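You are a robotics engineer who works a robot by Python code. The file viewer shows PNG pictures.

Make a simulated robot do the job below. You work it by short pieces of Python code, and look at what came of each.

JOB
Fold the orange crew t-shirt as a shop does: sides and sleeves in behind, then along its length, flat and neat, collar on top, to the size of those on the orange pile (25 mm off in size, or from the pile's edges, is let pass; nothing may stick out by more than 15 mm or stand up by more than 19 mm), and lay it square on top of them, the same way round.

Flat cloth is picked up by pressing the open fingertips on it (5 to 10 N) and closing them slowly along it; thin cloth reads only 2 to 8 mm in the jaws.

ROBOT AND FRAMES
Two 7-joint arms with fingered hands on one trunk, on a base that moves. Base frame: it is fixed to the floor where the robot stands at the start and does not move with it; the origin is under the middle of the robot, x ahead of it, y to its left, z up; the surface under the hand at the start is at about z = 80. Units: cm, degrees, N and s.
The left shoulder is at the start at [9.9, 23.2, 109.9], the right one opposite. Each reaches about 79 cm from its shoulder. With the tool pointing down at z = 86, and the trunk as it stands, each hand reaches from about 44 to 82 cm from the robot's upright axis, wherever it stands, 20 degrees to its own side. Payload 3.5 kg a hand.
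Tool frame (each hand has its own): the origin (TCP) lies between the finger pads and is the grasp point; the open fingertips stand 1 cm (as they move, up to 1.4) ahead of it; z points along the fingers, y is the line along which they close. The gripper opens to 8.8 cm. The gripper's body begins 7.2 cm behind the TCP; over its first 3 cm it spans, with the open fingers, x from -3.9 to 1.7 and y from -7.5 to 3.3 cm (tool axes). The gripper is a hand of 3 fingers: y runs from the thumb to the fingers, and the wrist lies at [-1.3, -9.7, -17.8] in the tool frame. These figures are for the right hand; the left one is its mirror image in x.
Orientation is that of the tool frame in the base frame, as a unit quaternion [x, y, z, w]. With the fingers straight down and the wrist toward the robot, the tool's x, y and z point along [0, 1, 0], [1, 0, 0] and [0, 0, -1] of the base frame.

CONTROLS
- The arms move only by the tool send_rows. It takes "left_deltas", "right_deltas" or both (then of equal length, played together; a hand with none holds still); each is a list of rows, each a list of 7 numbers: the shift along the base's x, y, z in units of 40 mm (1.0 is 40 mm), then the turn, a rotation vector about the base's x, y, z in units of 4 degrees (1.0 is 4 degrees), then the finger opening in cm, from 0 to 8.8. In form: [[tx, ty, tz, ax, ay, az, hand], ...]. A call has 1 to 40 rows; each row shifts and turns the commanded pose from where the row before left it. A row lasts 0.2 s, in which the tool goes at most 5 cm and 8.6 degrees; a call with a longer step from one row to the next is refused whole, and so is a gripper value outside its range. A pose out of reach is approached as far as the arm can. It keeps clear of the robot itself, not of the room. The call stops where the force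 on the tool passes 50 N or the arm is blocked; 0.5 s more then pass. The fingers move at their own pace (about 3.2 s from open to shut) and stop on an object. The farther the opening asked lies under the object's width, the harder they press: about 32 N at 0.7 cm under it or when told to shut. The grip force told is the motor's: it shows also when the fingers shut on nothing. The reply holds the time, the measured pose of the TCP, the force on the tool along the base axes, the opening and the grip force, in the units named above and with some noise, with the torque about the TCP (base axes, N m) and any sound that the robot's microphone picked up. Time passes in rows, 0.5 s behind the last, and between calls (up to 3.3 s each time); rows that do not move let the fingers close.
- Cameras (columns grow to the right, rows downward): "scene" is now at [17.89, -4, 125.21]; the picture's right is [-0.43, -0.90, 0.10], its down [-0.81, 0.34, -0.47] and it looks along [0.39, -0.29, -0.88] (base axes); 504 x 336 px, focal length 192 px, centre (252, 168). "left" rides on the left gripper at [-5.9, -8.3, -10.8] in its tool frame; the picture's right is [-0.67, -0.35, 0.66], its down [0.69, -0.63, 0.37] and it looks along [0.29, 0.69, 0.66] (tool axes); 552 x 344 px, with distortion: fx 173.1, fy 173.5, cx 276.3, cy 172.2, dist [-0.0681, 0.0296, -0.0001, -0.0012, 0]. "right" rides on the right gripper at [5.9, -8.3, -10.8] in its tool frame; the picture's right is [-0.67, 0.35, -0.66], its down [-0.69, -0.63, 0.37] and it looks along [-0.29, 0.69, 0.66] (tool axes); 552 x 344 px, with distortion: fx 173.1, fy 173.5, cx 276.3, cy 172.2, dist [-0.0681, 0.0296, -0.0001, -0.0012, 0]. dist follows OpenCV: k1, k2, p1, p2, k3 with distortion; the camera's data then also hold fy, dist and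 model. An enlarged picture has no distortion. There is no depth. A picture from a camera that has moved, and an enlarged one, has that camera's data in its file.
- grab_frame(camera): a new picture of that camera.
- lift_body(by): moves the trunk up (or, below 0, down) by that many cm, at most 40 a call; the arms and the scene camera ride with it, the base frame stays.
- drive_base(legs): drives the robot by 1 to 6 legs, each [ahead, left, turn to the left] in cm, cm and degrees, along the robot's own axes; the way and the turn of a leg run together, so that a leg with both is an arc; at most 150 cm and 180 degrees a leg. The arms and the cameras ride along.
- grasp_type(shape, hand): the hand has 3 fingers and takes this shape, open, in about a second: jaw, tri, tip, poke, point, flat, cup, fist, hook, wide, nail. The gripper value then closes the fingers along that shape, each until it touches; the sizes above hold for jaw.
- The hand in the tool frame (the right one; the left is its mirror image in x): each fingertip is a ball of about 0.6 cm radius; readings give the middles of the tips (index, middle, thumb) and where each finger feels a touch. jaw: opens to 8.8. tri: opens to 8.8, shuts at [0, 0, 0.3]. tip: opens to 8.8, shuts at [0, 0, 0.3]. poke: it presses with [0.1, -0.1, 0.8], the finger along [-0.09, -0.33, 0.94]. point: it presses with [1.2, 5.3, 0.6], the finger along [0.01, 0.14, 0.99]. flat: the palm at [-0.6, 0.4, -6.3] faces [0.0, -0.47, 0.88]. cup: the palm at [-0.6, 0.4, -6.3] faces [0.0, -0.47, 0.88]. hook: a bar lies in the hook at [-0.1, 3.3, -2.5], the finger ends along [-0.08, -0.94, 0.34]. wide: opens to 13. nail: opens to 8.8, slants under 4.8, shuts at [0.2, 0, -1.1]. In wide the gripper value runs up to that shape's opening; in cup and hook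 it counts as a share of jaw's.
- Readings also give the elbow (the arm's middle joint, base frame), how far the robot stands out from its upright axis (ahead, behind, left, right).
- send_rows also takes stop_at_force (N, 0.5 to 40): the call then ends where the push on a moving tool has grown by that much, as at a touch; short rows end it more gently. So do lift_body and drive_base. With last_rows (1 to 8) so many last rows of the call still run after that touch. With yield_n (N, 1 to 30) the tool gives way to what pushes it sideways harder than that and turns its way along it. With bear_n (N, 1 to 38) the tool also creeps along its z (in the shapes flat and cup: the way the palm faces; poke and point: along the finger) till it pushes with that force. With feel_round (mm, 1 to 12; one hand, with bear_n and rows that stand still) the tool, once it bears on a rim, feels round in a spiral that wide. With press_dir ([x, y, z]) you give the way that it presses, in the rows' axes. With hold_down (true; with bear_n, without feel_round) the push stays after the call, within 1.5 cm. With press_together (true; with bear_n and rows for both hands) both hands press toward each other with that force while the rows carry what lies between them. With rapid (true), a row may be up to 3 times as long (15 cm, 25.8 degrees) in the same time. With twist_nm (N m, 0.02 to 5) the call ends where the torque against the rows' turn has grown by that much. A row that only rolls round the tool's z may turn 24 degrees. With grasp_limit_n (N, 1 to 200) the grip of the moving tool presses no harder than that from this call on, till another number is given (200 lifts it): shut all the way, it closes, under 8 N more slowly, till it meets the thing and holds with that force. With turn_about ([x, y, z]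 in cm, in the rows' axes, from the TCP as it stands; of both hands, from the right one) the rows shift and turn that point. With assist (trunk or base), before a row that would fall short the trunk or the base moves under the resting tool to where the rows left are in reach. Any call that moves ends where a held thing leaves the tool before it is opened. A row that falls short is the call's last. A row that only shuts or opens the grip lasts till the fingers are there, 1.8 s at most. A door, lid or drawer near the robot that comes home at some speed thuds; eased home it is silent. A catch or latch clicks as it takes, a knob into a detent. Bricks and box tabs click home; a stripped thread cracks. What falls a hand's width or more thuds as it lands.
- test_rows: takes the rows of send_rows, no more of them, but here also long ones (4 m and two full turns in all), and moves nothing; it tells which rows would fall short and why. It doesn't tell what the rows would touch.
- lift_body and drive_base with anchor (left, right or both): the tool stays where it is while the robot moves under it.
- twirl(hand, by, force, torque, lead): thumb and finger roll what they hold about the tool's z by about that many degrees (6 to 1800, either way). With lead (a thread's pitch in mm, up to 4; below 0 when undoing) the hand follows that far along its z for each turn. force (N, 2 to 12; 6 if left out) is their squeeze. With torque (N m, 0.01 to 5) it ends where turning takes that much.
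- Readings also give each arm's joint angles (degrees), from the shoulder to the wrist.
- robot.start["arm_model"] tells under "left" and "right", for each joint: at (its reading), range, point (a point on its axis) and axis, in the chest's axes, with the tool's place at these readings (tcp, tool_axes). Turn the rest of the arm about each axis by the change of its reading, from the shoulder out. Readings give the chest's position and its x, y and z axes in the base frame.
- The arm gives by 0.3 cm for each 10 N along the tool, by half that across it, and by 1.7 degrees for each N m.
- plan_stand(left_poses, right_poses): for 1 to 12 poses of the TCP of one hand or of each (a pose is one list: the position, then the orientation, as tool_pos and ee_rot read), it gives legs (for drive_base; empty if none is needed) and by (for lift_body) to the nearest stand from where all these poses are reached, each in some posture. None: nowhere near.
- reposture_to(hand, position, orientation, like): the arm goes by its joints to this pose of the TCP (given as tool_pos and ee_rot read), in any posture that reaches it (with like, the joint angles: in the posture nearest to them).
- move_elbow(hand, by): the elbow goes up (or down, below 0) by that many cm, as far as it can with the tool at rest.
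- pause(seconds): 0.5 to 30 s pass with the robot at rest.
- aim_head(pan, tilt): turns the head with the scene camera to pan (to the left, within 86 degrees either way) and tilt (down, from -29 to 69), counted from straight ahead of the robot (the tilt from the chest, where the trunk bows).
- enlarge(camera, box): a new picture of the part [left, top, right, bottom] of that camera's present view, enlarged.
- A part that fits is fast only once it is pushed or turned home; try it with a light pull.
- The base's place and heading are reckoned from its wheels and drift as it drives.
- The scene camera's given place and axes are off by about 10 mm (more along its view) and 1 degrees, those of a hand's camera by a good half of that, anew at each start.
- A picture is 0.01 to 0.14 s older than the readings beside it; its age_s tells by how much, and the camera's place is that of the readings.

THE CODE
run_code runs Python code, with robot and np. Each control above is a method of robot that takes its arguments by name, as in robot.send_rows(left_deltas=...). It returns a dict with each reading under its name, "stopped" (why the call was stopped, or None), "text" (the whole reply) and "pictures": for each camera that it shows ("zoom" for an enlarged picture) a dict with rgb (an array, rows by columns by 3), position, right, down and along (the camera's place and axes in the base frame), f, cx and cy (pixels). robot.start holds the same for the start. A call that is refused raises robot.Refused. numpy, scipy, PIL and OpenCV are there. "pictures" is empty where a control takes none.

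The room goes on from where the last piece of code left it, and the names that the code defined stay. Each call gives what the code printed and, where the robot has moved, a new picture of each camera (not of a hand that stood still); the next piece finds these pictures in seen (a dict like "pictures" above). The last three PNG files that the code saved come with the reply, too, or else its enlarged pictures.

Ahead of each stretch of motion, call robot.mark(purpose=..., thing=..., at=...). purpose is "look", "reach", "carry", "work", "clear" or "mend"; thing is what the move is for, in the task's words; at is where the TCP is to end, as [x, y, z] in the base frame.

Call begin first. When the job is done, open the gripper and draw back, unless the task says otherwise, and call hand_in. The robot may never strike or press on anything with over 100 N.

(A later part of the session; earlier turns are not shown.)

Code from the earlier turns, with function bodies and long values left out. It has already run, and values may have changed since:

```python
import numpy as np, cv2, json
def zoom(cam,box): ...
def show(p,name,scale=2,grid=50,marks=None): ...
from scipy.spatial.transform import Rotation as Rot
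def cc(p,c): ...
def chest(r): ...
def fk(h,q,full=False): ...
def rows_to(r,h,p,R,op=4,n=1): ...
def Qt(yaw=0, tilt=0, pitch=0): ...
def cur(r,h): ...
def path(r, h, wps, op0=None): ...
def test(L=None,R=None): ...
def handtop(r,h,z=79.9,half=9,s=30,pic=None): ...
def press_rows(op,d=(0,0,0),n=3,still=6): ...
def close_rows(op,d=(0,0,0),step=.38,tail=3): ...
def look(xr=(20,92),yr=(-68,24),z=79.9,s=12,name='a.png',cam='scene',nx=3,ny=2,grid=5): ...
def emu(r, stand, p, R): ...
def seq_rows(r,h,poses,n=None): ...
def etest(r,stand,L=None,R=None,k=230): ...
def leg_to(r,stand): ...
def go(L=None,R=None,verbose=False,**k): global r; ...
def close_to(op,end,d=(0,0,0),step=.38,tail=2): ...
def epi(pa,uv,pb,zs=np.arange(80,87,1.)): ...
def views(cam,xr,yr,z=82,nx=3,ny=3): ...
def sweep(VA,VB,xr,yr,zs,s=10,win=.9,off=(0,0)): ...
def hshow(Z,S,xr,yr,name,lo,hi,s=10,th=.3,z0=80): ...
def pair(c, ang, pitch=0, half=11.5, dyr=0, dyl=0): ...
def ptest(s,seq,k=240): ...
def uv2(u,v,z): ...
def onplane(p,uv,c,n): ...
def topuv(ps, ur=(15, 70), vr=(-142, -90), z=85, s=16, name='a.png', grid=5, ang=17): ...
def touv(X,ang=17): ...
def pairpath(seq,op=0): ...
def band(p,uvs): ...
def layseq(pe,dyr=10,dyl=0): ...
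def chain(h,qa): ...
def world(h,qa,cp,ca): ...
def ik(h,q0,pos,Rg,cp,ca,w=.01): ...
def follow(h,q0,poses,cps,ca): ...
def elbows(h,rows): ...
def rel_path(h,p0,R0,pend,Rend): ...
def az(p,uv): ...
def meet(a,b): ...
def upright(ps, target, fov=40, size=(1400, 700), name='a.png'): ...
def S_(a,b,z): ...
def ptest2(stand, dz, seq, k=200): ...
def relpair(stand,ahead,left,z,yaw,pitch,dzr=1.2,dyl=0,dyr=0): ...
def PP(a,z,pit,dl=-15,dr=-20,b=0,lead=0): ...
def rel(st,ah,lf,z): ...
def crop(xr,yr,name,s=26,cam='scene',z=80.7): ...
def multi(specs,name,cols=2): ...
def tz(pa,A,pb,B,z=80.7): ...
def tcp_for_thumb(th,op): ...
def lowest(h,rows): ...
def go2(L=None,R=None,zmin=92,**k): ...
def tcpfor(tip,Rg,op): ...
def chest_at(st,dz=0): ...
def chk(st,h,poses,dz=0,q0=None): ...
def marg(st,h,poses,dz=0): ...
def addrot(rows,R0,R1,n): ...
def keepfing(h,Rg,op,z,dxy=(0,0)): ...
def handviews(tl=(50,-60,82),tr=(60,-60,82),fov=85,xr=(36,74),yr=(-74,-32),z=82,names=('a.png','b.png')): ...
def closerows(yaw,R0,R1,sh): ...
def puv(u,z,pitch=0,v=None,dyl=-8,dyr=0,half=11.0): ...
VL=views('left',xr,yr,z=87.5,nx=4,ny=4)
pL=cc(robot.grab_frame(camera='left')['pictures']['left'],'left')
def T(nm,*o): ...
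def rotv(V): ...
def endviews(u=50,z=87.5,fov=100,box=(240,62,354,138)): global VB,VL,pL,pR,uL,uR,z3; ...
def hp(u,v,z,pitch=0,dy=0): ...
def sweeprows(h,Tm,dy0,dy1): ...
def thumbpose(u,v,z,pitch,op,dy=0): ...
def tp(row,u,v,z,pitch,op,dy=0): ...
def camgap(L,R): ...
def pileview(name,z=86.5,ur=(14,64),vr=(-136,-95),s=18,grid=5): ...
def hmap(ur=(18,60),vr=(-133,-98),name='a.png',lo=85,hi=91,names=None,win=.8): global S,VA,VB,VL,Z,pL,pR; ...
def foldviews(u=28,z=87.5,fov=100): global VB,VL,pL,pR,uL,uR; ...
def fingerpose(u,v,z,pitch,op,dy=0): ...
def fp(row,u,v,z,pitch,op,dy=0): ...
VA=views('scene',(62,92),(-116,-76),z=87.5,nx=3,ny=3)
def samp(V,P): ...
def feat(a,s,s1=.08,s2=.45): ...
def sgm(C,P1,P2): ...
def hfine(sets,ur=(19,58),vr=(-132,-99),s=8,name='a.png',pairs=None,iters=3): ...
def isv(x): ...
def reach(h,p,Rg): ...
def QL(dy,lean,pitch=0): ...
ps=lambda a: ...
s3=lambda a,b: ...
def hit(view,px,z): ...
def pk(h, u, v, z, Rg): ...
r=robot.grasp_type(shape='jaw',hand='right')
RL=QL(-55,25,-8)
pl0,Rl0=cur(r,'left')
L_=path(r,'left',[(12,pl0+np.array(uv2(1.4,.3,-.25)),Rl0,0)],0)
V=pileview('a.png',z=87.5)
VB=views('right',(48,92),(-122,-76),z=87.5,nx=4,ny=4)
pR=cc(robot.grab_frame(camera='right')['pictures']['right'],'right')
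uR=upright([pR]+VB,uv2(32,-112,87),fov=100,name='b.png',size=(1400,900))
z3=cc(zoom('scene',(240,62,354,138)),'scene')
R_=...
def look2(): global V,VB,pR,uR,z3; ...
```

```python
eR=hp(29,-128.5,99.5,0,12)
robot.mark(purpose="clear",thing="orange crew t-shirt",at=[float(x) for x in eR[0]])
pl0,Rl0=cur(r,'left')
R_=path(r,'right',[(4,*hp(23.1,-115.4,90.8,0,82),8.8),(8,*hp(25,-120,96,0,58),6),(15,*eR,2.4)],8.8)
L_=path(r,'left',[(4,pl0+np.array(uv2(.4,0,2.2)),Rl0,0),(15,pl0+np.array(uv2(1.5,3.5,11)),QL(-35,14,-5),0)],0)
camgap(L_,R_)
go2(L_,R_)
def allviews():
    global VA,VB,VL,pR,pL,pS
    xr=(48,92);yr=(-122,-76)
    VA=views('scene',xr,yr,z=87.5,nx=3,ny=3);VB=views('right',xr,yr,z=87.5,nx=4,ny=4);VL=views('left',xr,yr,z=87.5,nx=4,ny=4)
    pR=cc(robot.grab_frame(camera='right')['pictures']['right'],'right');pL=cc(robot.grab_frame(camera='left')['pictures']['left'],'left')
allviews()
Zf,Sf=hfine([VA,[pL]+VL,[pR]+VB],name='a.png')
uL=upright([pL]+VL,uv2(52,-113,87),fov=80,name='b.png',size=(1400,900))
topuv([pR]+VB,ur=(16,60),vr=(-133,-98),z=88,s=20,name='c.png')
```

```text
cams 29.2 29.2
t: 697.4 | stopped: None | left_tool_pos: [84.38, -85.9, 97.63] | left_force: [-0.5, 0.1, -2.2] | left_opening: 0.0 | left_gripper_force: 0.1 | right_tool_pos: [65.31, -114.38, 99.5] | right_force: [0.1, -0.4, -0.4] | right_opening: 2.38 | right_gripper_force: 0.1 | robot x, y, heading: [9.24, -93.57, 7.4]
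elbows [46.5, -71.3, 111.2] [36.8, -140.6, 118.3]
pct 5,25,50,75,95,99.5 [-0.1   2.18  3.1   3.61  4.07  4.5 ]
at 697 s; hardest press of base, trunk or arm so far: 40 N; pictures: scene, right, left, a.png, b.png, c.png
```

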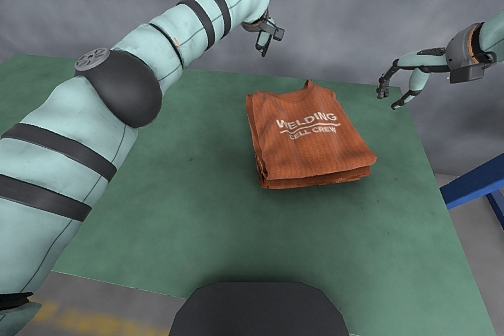

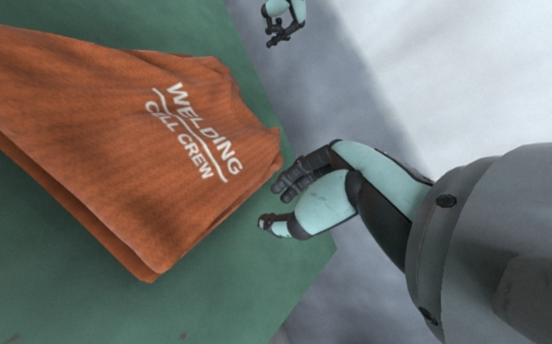

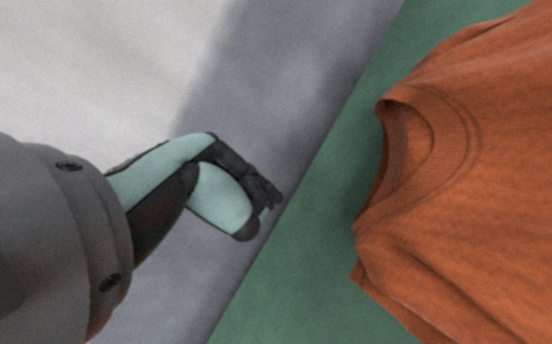

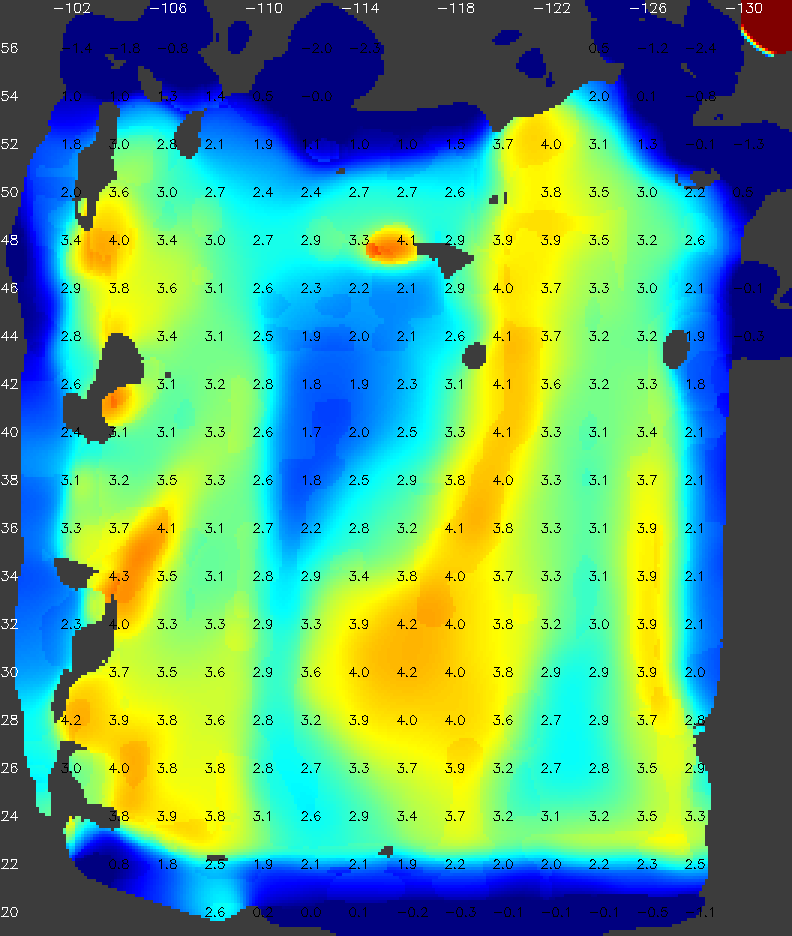

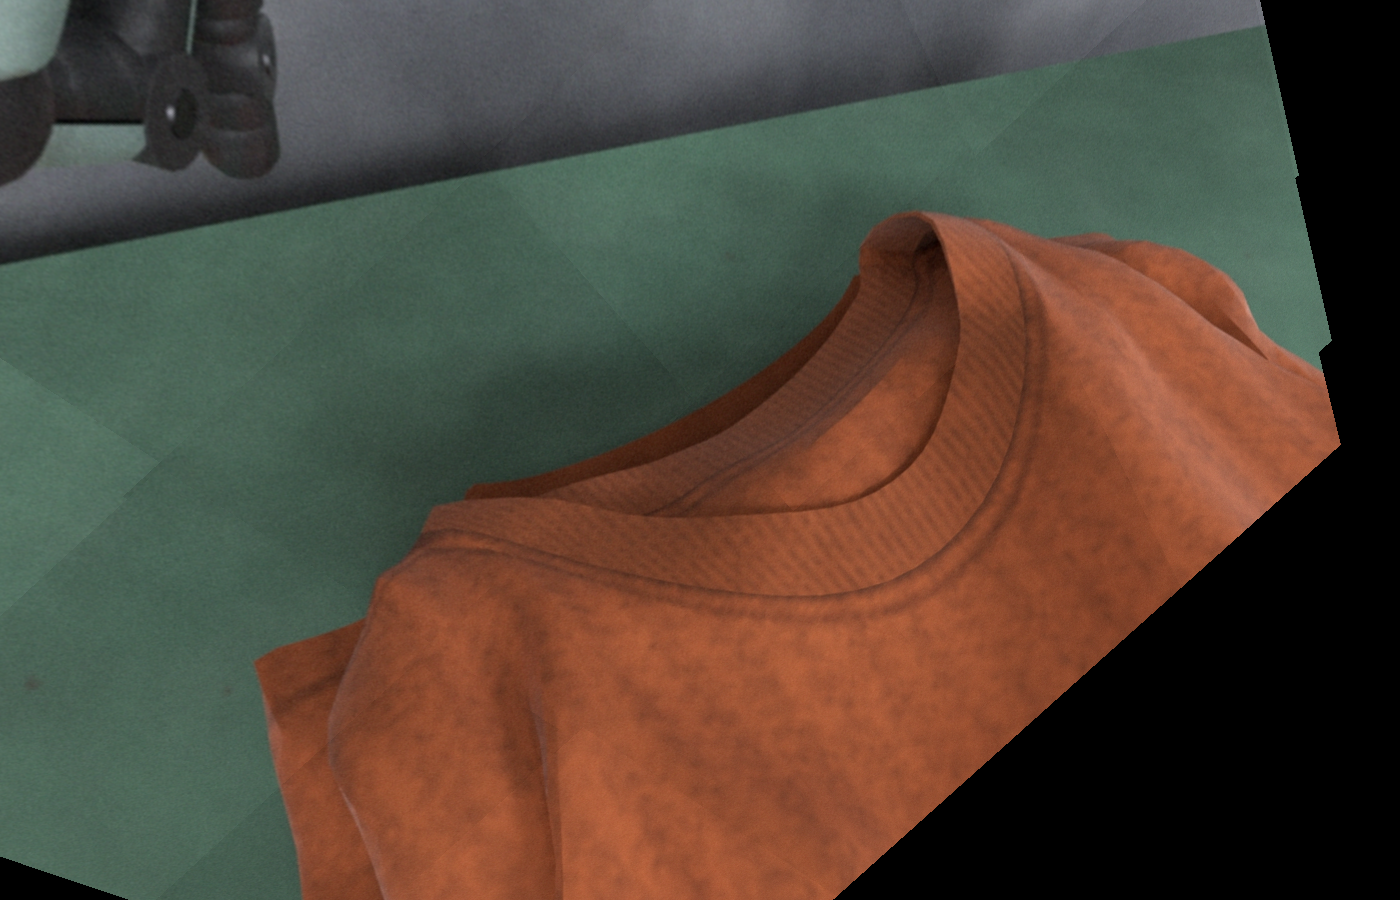

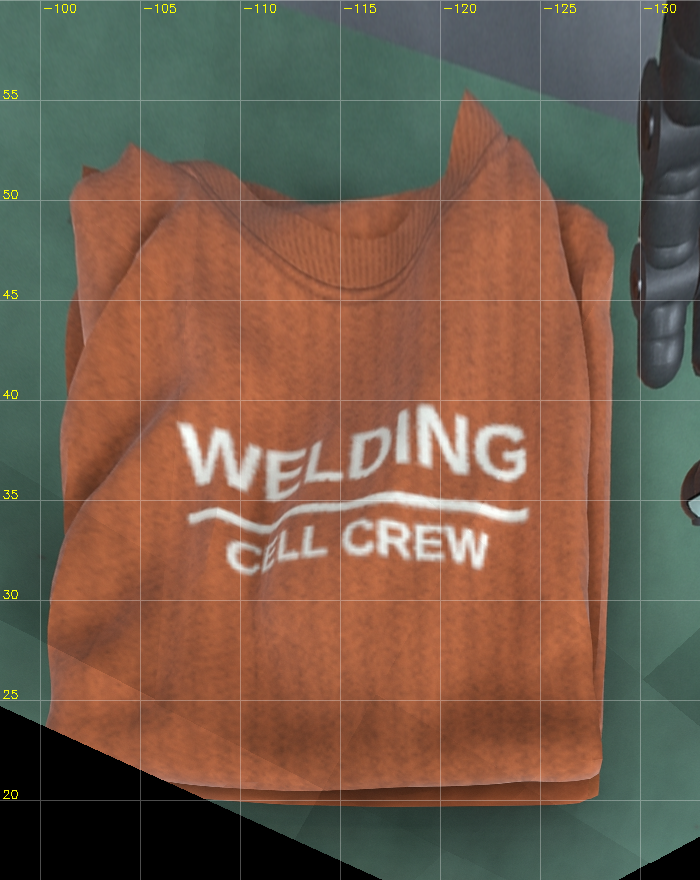

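```python
z3=cc(zoom('scene',(240,62,354,138)),'scene');show(z3,'c.png',3,grid=50)
uR=upright([pR]+VB,uv2(50,-115,87.5),fov=50,name='a.png',size=(1400,900))
print('cam',touv(uL['position']).round(1))
for nm,px,zs in(('pile L tip',(470,487),(84,84.5,85)),('pile R tip',(858,277),(84,84.5,85)),('pile neck',(690,415),(84,84.5,85)),('my R true tip',(862,247),(86.1,86.6,87)),('my L tip',(436,507),(86.2,86.7,87.2)),('my back neck',(700,442),(86.2,86.6)),('front neck',(860,497),(87.6,88)),('L hem',(256,661),(87.1,))):
    print(nm,[[float(x) for x in hit(uL,px,z)] for z in zs])
V=pileview('b.png',z=87.5)
```

```text
cam [  43.3 -107.1  106.4]
pile L tip [[56.2, -107.5, 84.0], [55.9, -107.5, 84.5], [55.6, -107.5, 85.0]]
pile R tip [[55.9, -122.2, 84.0], [55.6, -121.9, 84.5], [55.3, -121.5, 85.0]]
pile neck [[54.6, -114.4, 84.0], [54.3, -114.2, 84.5], [54.0, -114.0, 85.0]]
my R true tip [[55.6, -121.7, 86.1], [55.3, -121.3, 86.6], [55.0, -121.0, 87.0]]
my L tip [[54.9, -106.5, 86.2], [54.6, -106.5, 86.7], [54.3, -106.5, 87.2]]
my back neck [[52.6, -113.4, 86.2], [52.4, -113.3, 86.6]]
front neck [[48.4, -115.4, 87.6], [48.3, -115.2, 88.0]]
L hem [[53.1, -101.4, 87.1]]
at 697 s; hardest press of base, trunk or arm so far: 40 N; pictures: c.png, a.png, b.png
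```

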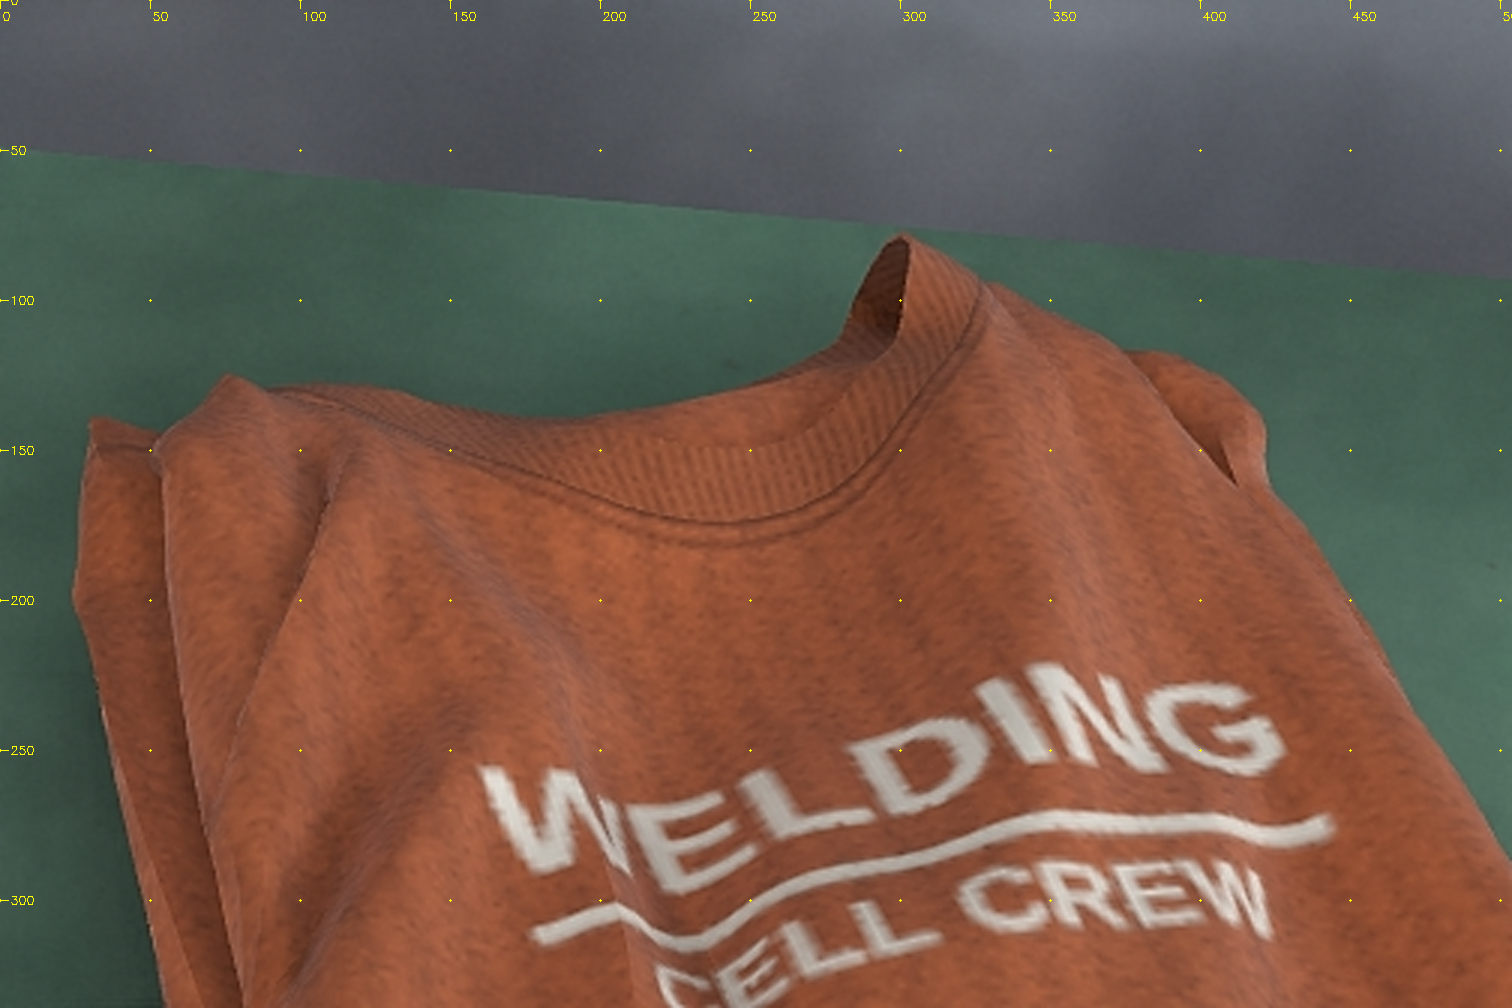

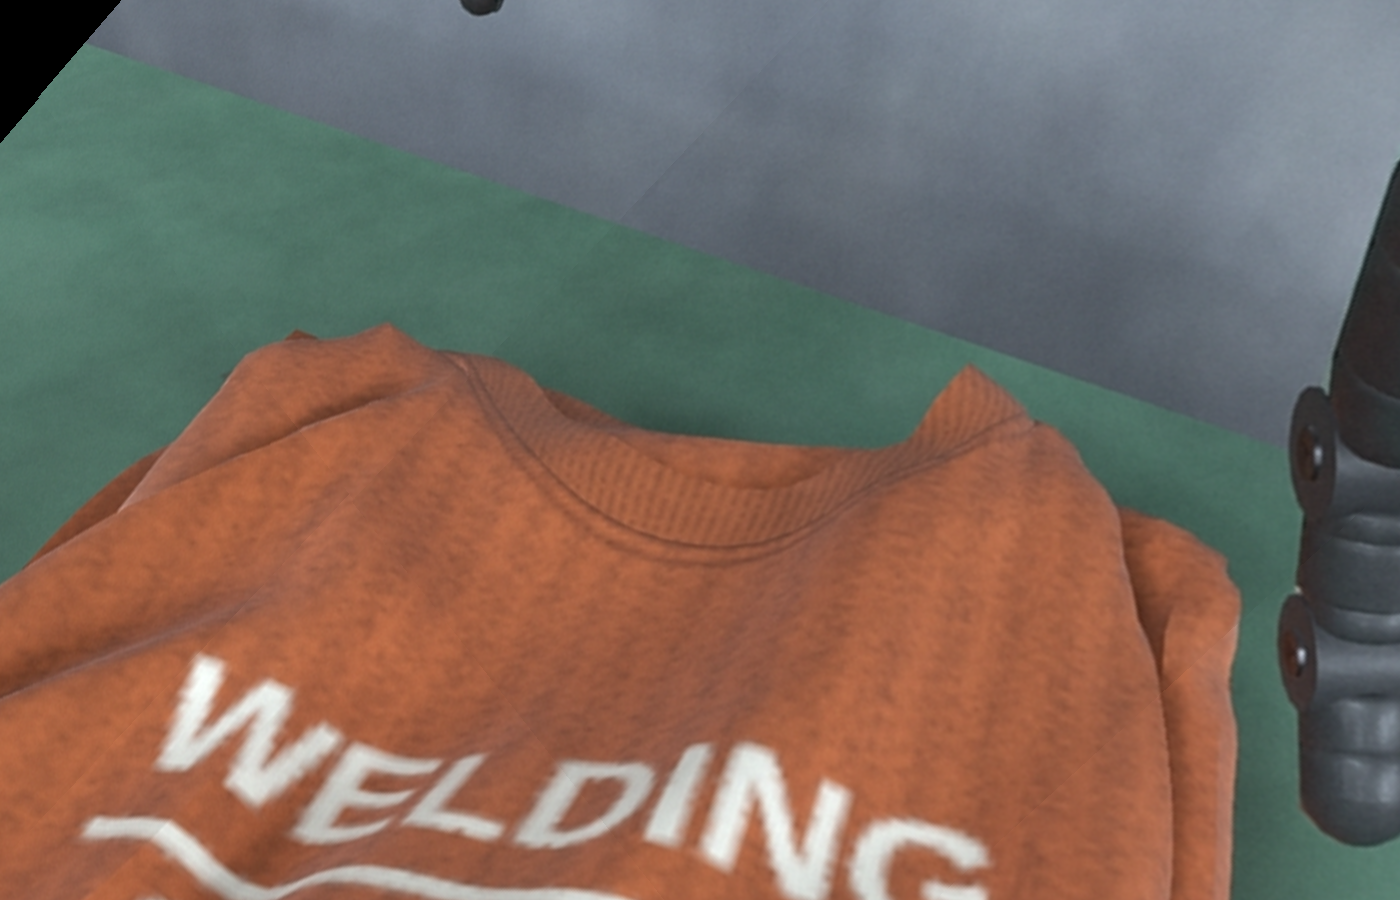

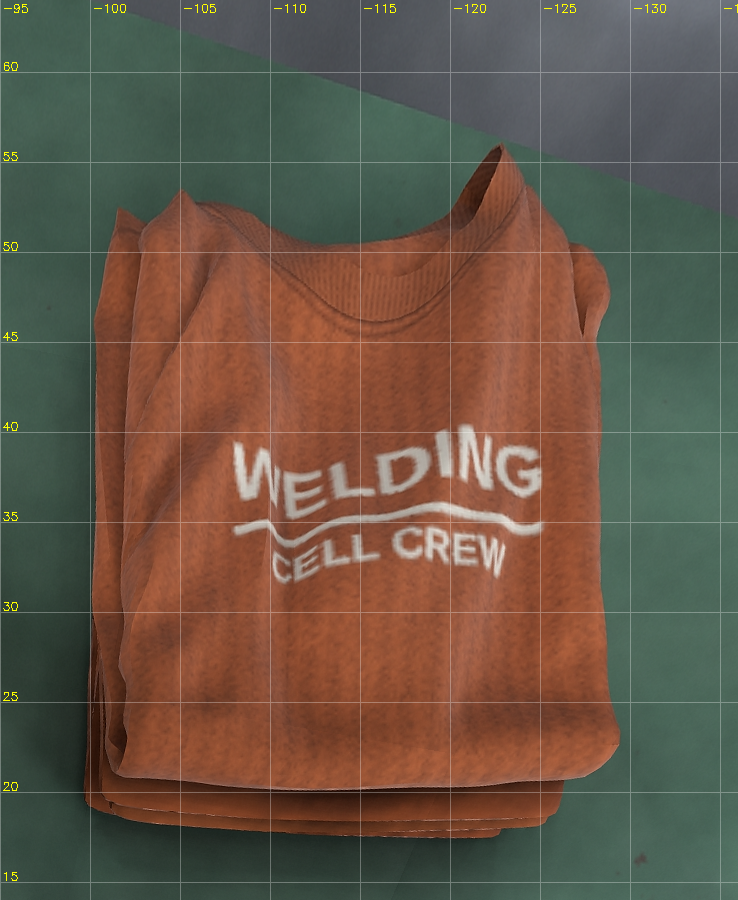

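```python
sL=(35.5,-107.3);sR=(44.3,-122.6)
robot.mark(purpose="reach",thing="orange crew t-shirt (smoothing the top outward)",at=[float(x) for x in uv2(*sR,88.3)])
r=robot.grasp_type(shape='jaw',hand='left')
L_=path(r,'left',[(8,*hp(38,-106.5,93.5,2,-12),8.8),(12,*hp(*sL,90.6,0,-8),8.8)],8.8)
R_=path(r,'right',[(8,*hp(42.5,-123.8,93.5,0,8),8.8),(12,*hp(*sR,90.6,0,5),8.8)],2.4)
camgap(L_,R_);print(lowest('left',L_),lowest('right',R_))
# clearance between each camera and the other hand's axis
def clear(L,R):
    st={h:cur(r,h) for h in('left','right')};m=[]
    for a,b in zip(L,R):
        pts={}
        for h,w,sx in(('left',a,-1),('right',b,1)):
            p,Rg=st[h];p=p+4*np.array(w[:3]);Rg=Rot.from_rotvec(np.radians(4*np.array(w[3:6])))*Rg;st[h]=(p,Rg)
            pts[h]=p+Rg.apply([[5.9*sx,-8.3,-10.8],[0,5,0],[0,-5,0],[0,2,-7],[0,-3,-9],[-1.3*sx,-9.7,-17.8],[-1*sx,-6,-13],[3*sx,-9,-14]])
        m.append(np.linalg.norm(pts['left'][:,None]-pts['right'][None],axis=-1).min())
    print('gap',np.round(m,1))
clear(L_,R_)
print(robot.test_rows(left_deltas=L_,right_deltas=R_)['text'])
```

```text
cams 28.5 10.1
[ 46.45036748 -65.27363036 109.7682952 ] [  49.34678069 -128.83439359  112.98801319]
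gap [22.6 21.1 19.  17.3 13.5 11.  10.2 10.1 10.2 10.4 10.6 10.6]
every row is in reach
left fingertips at the last pose, as now bent (base frame): [[69.8, -92.1, 90.2], [70.1, -90.6, 90.3], [60.4, -93.2, 90.5]]
right fingertips at the last pose, as now bent (base frame): [[79.7, -103.1, 90.3], [80.3, -104.4, 90.3], [76.6, -105.0, 90.4]]
at 699 s; hardest press of base, trunk or arm so far: 40 N; pictures: scene, left
```

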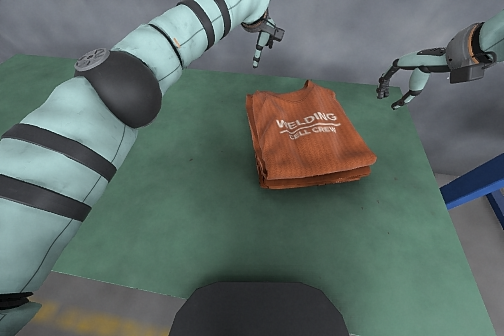

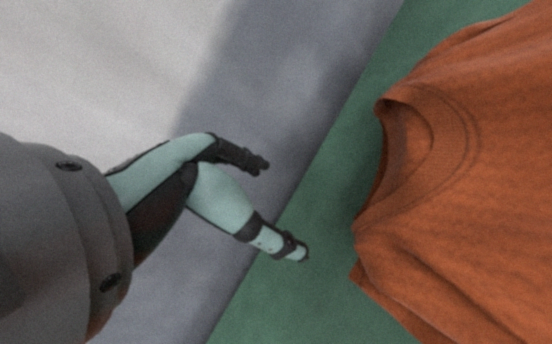

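```python
L_=path(r,'left',[(8,*hp(38,-106.5,93.5,2,-12),8.8),(13,*hp(*sL,90.2,0,-8),8.8),(17,*hp(*sL,88.35,0,-8),8.8)],8.8)
R_=path(r,'right',[(8,*hp(42.5,-123.8,93.5,0,8),8.8),(13,*hp(*sR,90.2,0,5),8.8),(17,*hp(*sR,88.35,0,5),8.8)],8.8)
ok=go2(L_,R_)
if ok:
    robot.mark(purpose="work",thing="orange crew t-shirt (smoothing the top outward)",at=[float(x) for x in uv2(sR[0]+.2,sR[1]-2.2,88.3)])
    L_=path(r,'left',[(8,*hp(sL[0]-.4,sL[1]+1.9,88.3,0,-8),8.8)],8.8)
    R_=path(r,'right',[(8,*hp(sR[0]+.2,sR[1]-2.2,88.25,0,5),8.8)],8.8)
    go2(L_,R_)
allviews()
uR=upright([pR]+VB,uv2(48,-117,87.5),fov=100,name='a.png',size=(1400,900));uL=upright([pL]+VL,uv2(40,-112,87.5),fov=100,name='b.png',size=(1400,900))
topuv(VA,ur=(14,64),vr=(-136,-95),z=87.5,s=18,name='c.png',grid=5);
```

```text
t: 705.4 | stopped: None | left_tool_pos: [65.32, -92.27, 88.41] | left_force: [0.6, -0.2, -3.1] | left_opening: 8.0 | left_gripper_force: 0.0 | right_tool_pos: [78.18, -104.24, 88.34] | right_force: [-0.9, -1.5, 1.1] | right_opening: 8.22 | right_gripper_force: 0.0 | robot x, y, heading: [9.24, -93.57, 7.4]
elbows [46.3, -65.3, 109.7] [49.2, -129.0, 112.2]
t: 707.7 | stopped: None | left_tool_pos: [64.38, -90.54, 88.31] | left_force: [-0.8, -2.6, -2.2] | left_opening: 7.95 | left_gripper_force: 0.0 | right_tool_pos: [79.08, -106.33, 88.24] | right_force: [-1.0, -0.1, -1.0] | right_opening: 8.24 | right_gripper_force: 0.0 | robot x, y, heading: [9.24, -93.57, 7.4]
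elbows [46.0, -63.6, 109.9] [48.9, -129.7, 112.0]
at 712 s; hardest press of base, trunk or arm so far: 40 N; pictures: scene, right, left, a.png, b.png, c.png
```

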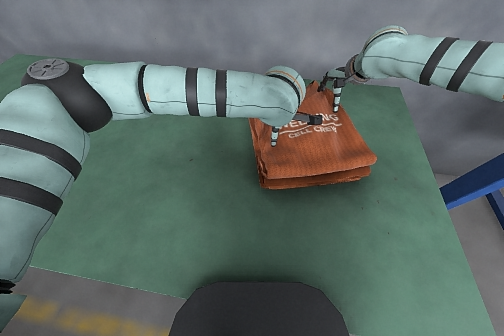

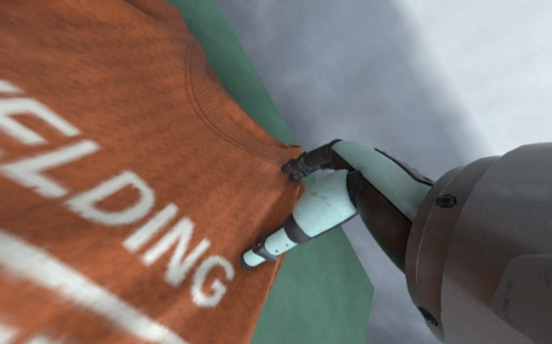

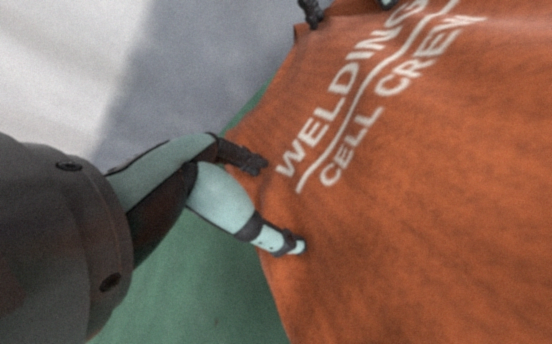

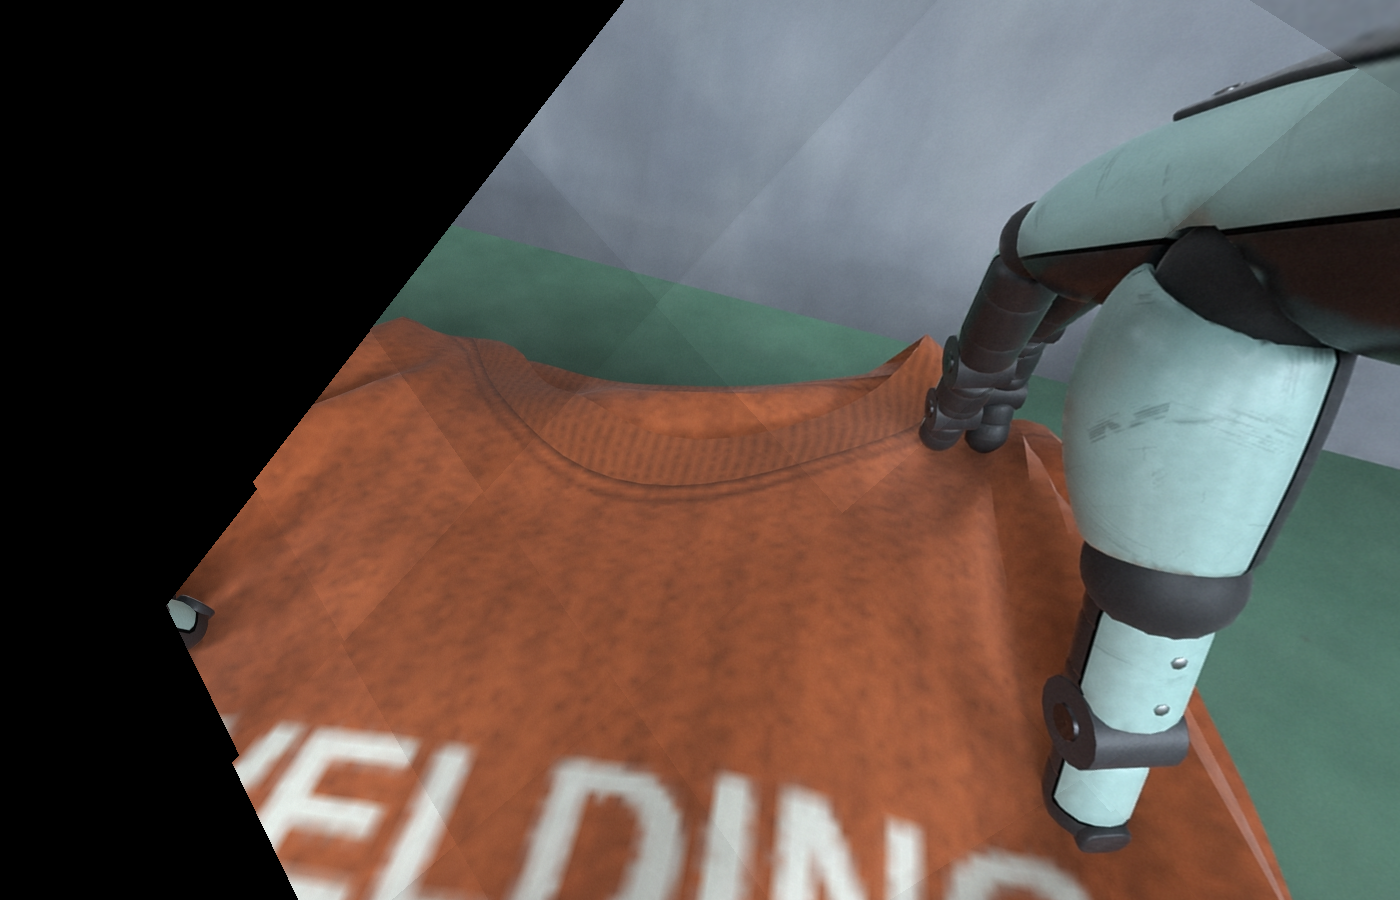

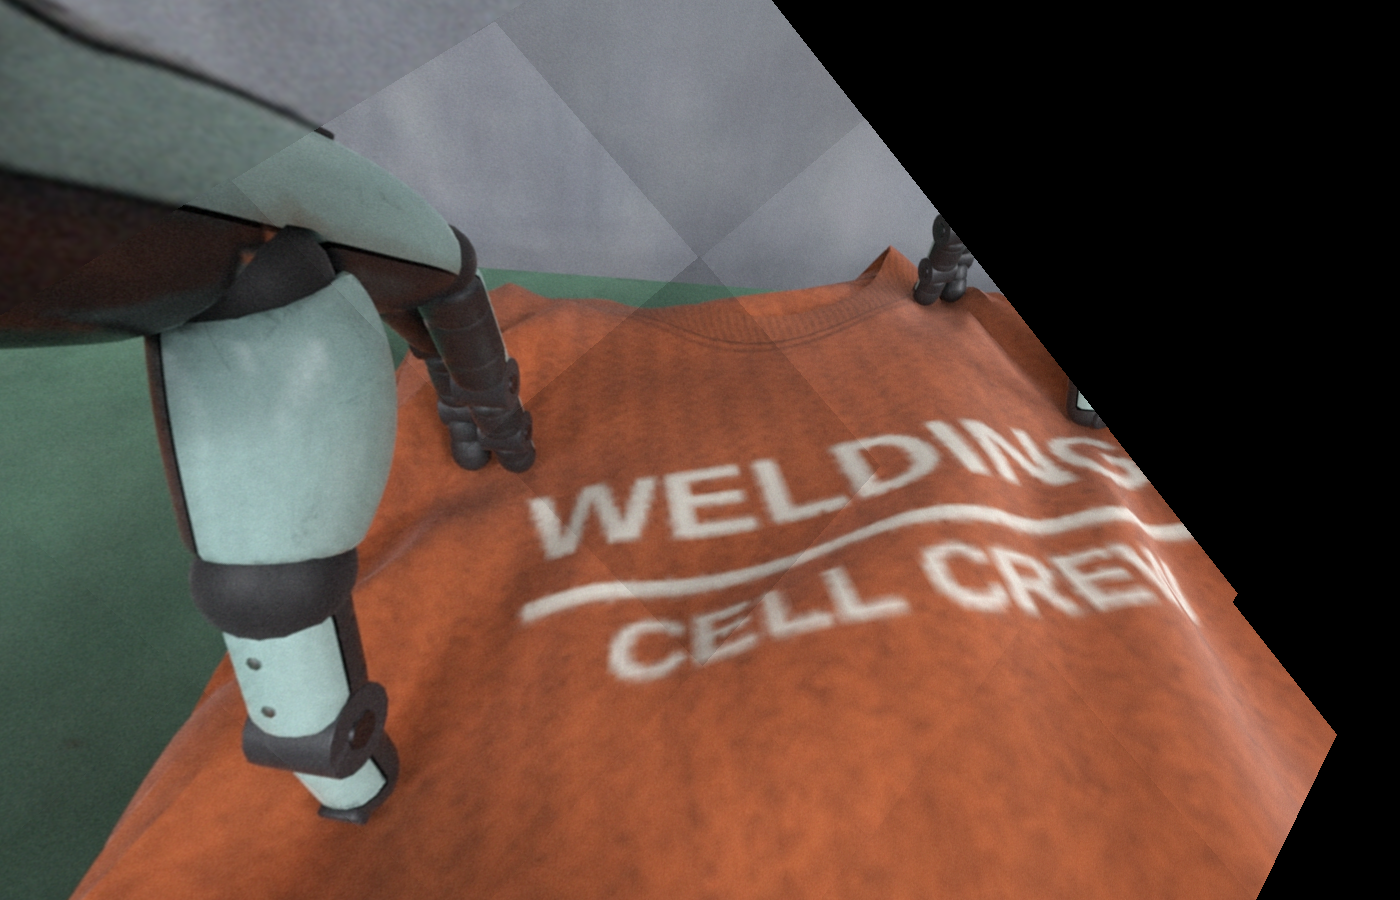

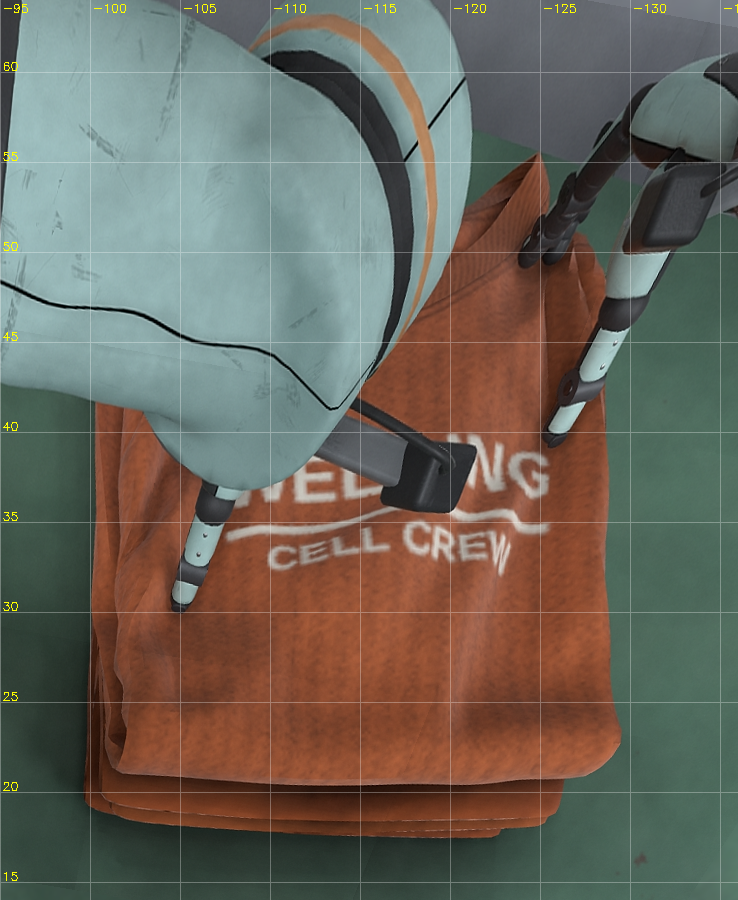

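```python
eL=hp(28,-101.5,99.5,0,-8);eR=hp(29,-128.5,99.5,0,10)
robot.mark(purpose="clear",thing="orange crew t-shirt",at=[float(x) for x in eR[0]])
L_=path(r,'left',[(4,*hp(sL[0]-.5,sL[1]+2.2,91,0,-8),8.8),(12,*eL,8.8)],8.8)
R_=path(r,'right',[(4,*hp(sR[0]+.1,sR[1]-2.6,91,0,5),8.8),(12,*eR,8.8)],8.8)
clear(L_,R_)
go2(L_,R_)
allviews()
Zf,Sf=hfine([[pL]+VL,[pR]+VB],name='a.png')
topuv([pL]+VL,ur=(16,60),vr=(-133,-98),z=88,s=20,name='b.png');topuv([pR]+VB,ur=(16,60),vr=(-133,-98),z=88,s=20,name='c.png');
```

```text
gap [13.6 13.7 13.9 14.1 14.3 14.4 14.7 15.3 16.1 16.9 17.6 18. ]
t: 715.0 | stopped: None | left_tool_pos: [56.5, -88.91, 99.46] | left_force: [-1.1, -0.4, -2.8] | left_opening: 8.67 | left_gripper_force: 0.1 | right_tool_pos: [65.33, -114.46, 99.48] | right_force: [0.3, 1.0, -0.6] | right_opening: 8.67 | right_gripper_force: 0.0 | robot x, y, heading: [9.24, -93.57, 7.4]
elbows [43.6, -60.4, 119.4] [36.9, -140.5, 118.3]
pct 5,25,50,75,95,99.5 [-0.26  2.23  2.65  3.05  3.56  3.88]
at 715 s; hardest press of base, trunk or arm so far: 40 N; pictures: scene, right, left, a.png, b.png, c.png
```

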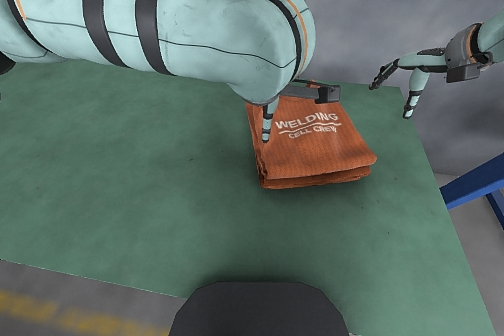

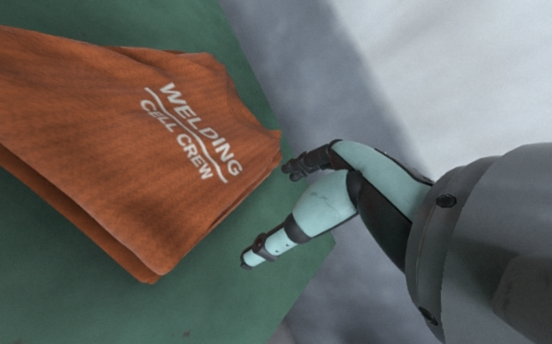

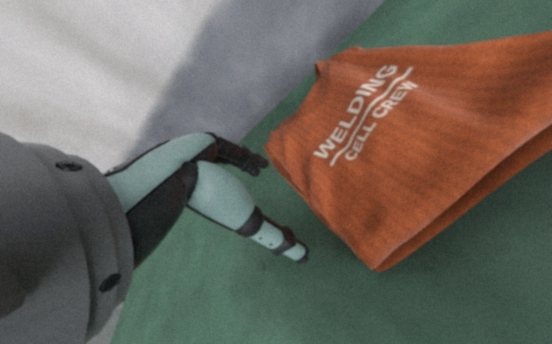

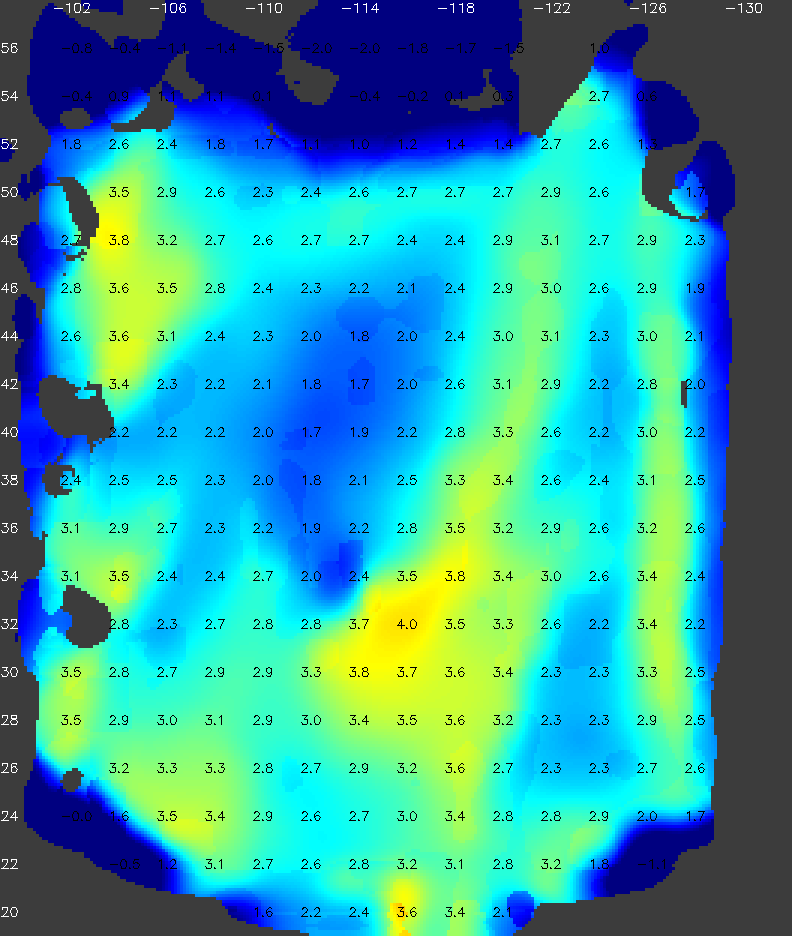

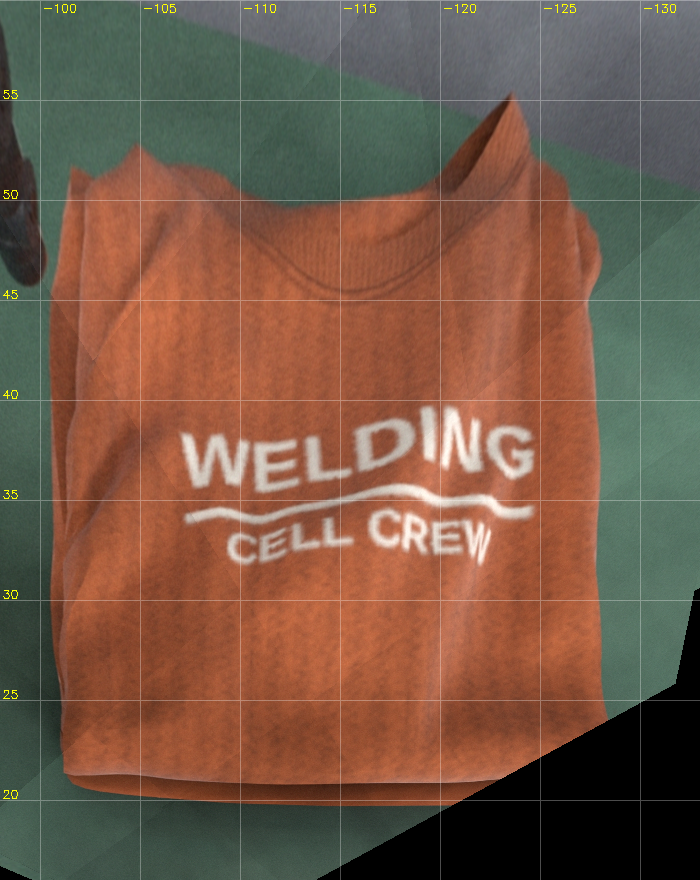

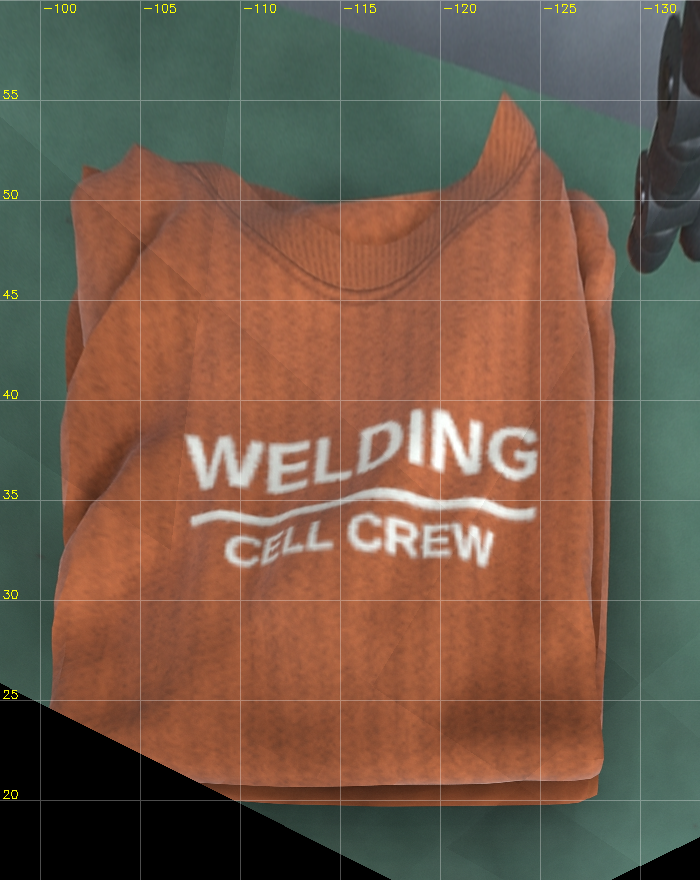

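```python
aL=(46.5,-104.5);aR=(31.8,-116.4)
robot.mark(purpose="work",thing="orange crew t-shirt (patting it flat)",at=[float(x) for x in uv2(*aR,88.1)])
L_=path(r,'left',[(8,*hp(44,-104,94,0,-17),3.2),(13,*hp(*aL,90.3,0,-20),3.0),(18,*hp(aL[0]+.2,aL[1]+.2,88.1,0,-20),3.0),(25,*hp(aL[0]+.9,aL[1]+.9,88.0,0,-20),3.0)],3.2)
R_=path(r,'right',[(8,*hp(31.2,-119,94,0,44),3.0),(13,*hp(*aR,90.4,0,52),2.6),(18,*hp(*aR,88.15,0,52),2.6),(25,*hp(*aR,88.05,0,52),6.0)],3.0)
L_+=[[0,0,0,0,0,0,3.0]]*2;R_+=[[0,0,0,0,0,0,6.0]]*2
clear(L_,R_)
print(lowest('left',L_),lowest('right',R_))
print(robot.test_rows(left_deltas=L_,right_deltas=R_)['text'])
```

```text
gap [18.5 18.3 17.9 17.5 15.9 13.7 12.1 11.2 10.6 10.   9.5  9.2  9.2  9.3
  9.3  9.4  9.4  9.5  9.6  9.7  9.9 10.1 10.2 10.3 10.4 10.4 10.4]
[ 45.88047429 -62.9510442  106.83317671] [  45.84678314 -134.52835516  111.26326018]
every row is in reach
left fingertips at the last pose, as now bent (base frame): [[80.3, -86.0, 87.7], [80.6, -84.6, 87.7], [70.6, -85.0, 87.9]]
right fingertips at the last pose, as now bent (base frame): [[65.7, -97.3, 87.8], [67.1, -97.6, 87.8], [62.7, -106.7, 88.0]]
at 715 s; hardest press of base, trunk or arm so far: 40 N; pictures: scene
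```

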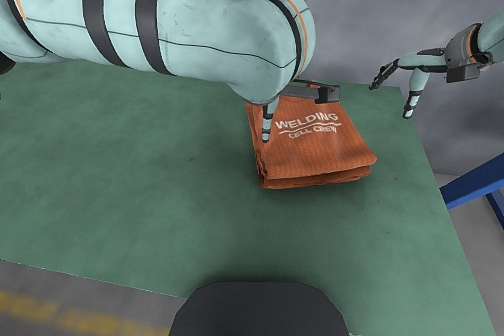

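```python
go2(L_,R_)
print(r.get('left_mean force'),r.get('right_mean force'))
allviews()
uR=upright([pR]+VB,uv2(34,-114,87.5),fov=100,name='a.png',size=(1400,900));uL=upright([pL]+VL,uv2(49,-108,87.5),fov=90,name='b.png',size=(1400,900))
topuv(VA,ur=(14,64),vr=(-136,-95),z=87.5,s=18,name='c.png',grid=5);
```

```text
t: 720.8 | stopped: None | left_tool_pos: [75.55, -85.26, 87.99] | left_force: [-0.3, -0.3, -3.0] | left_opening: 3.02 | left_gripper_force: 0.1 | right_tool_pos: [64.45, -101.93, 88.1] | right_force: [1.0, -0.9, 0.6] | right_opening: 3.9 | right_gripper_force: 3.4 | robot x, y, heading: [9.24, -93.57, 7.4]
elbows [45.8, -62.7, 106.6] [45.7, -134.6, 112.0]
[-0.35, -0.34, -3.0] [1.1, -0.6, 1.21]
at 721 s; hardest press of base, trunk or arm so far: 40 N; pictures: scene, right, left, a.png, b.png, c.png
```

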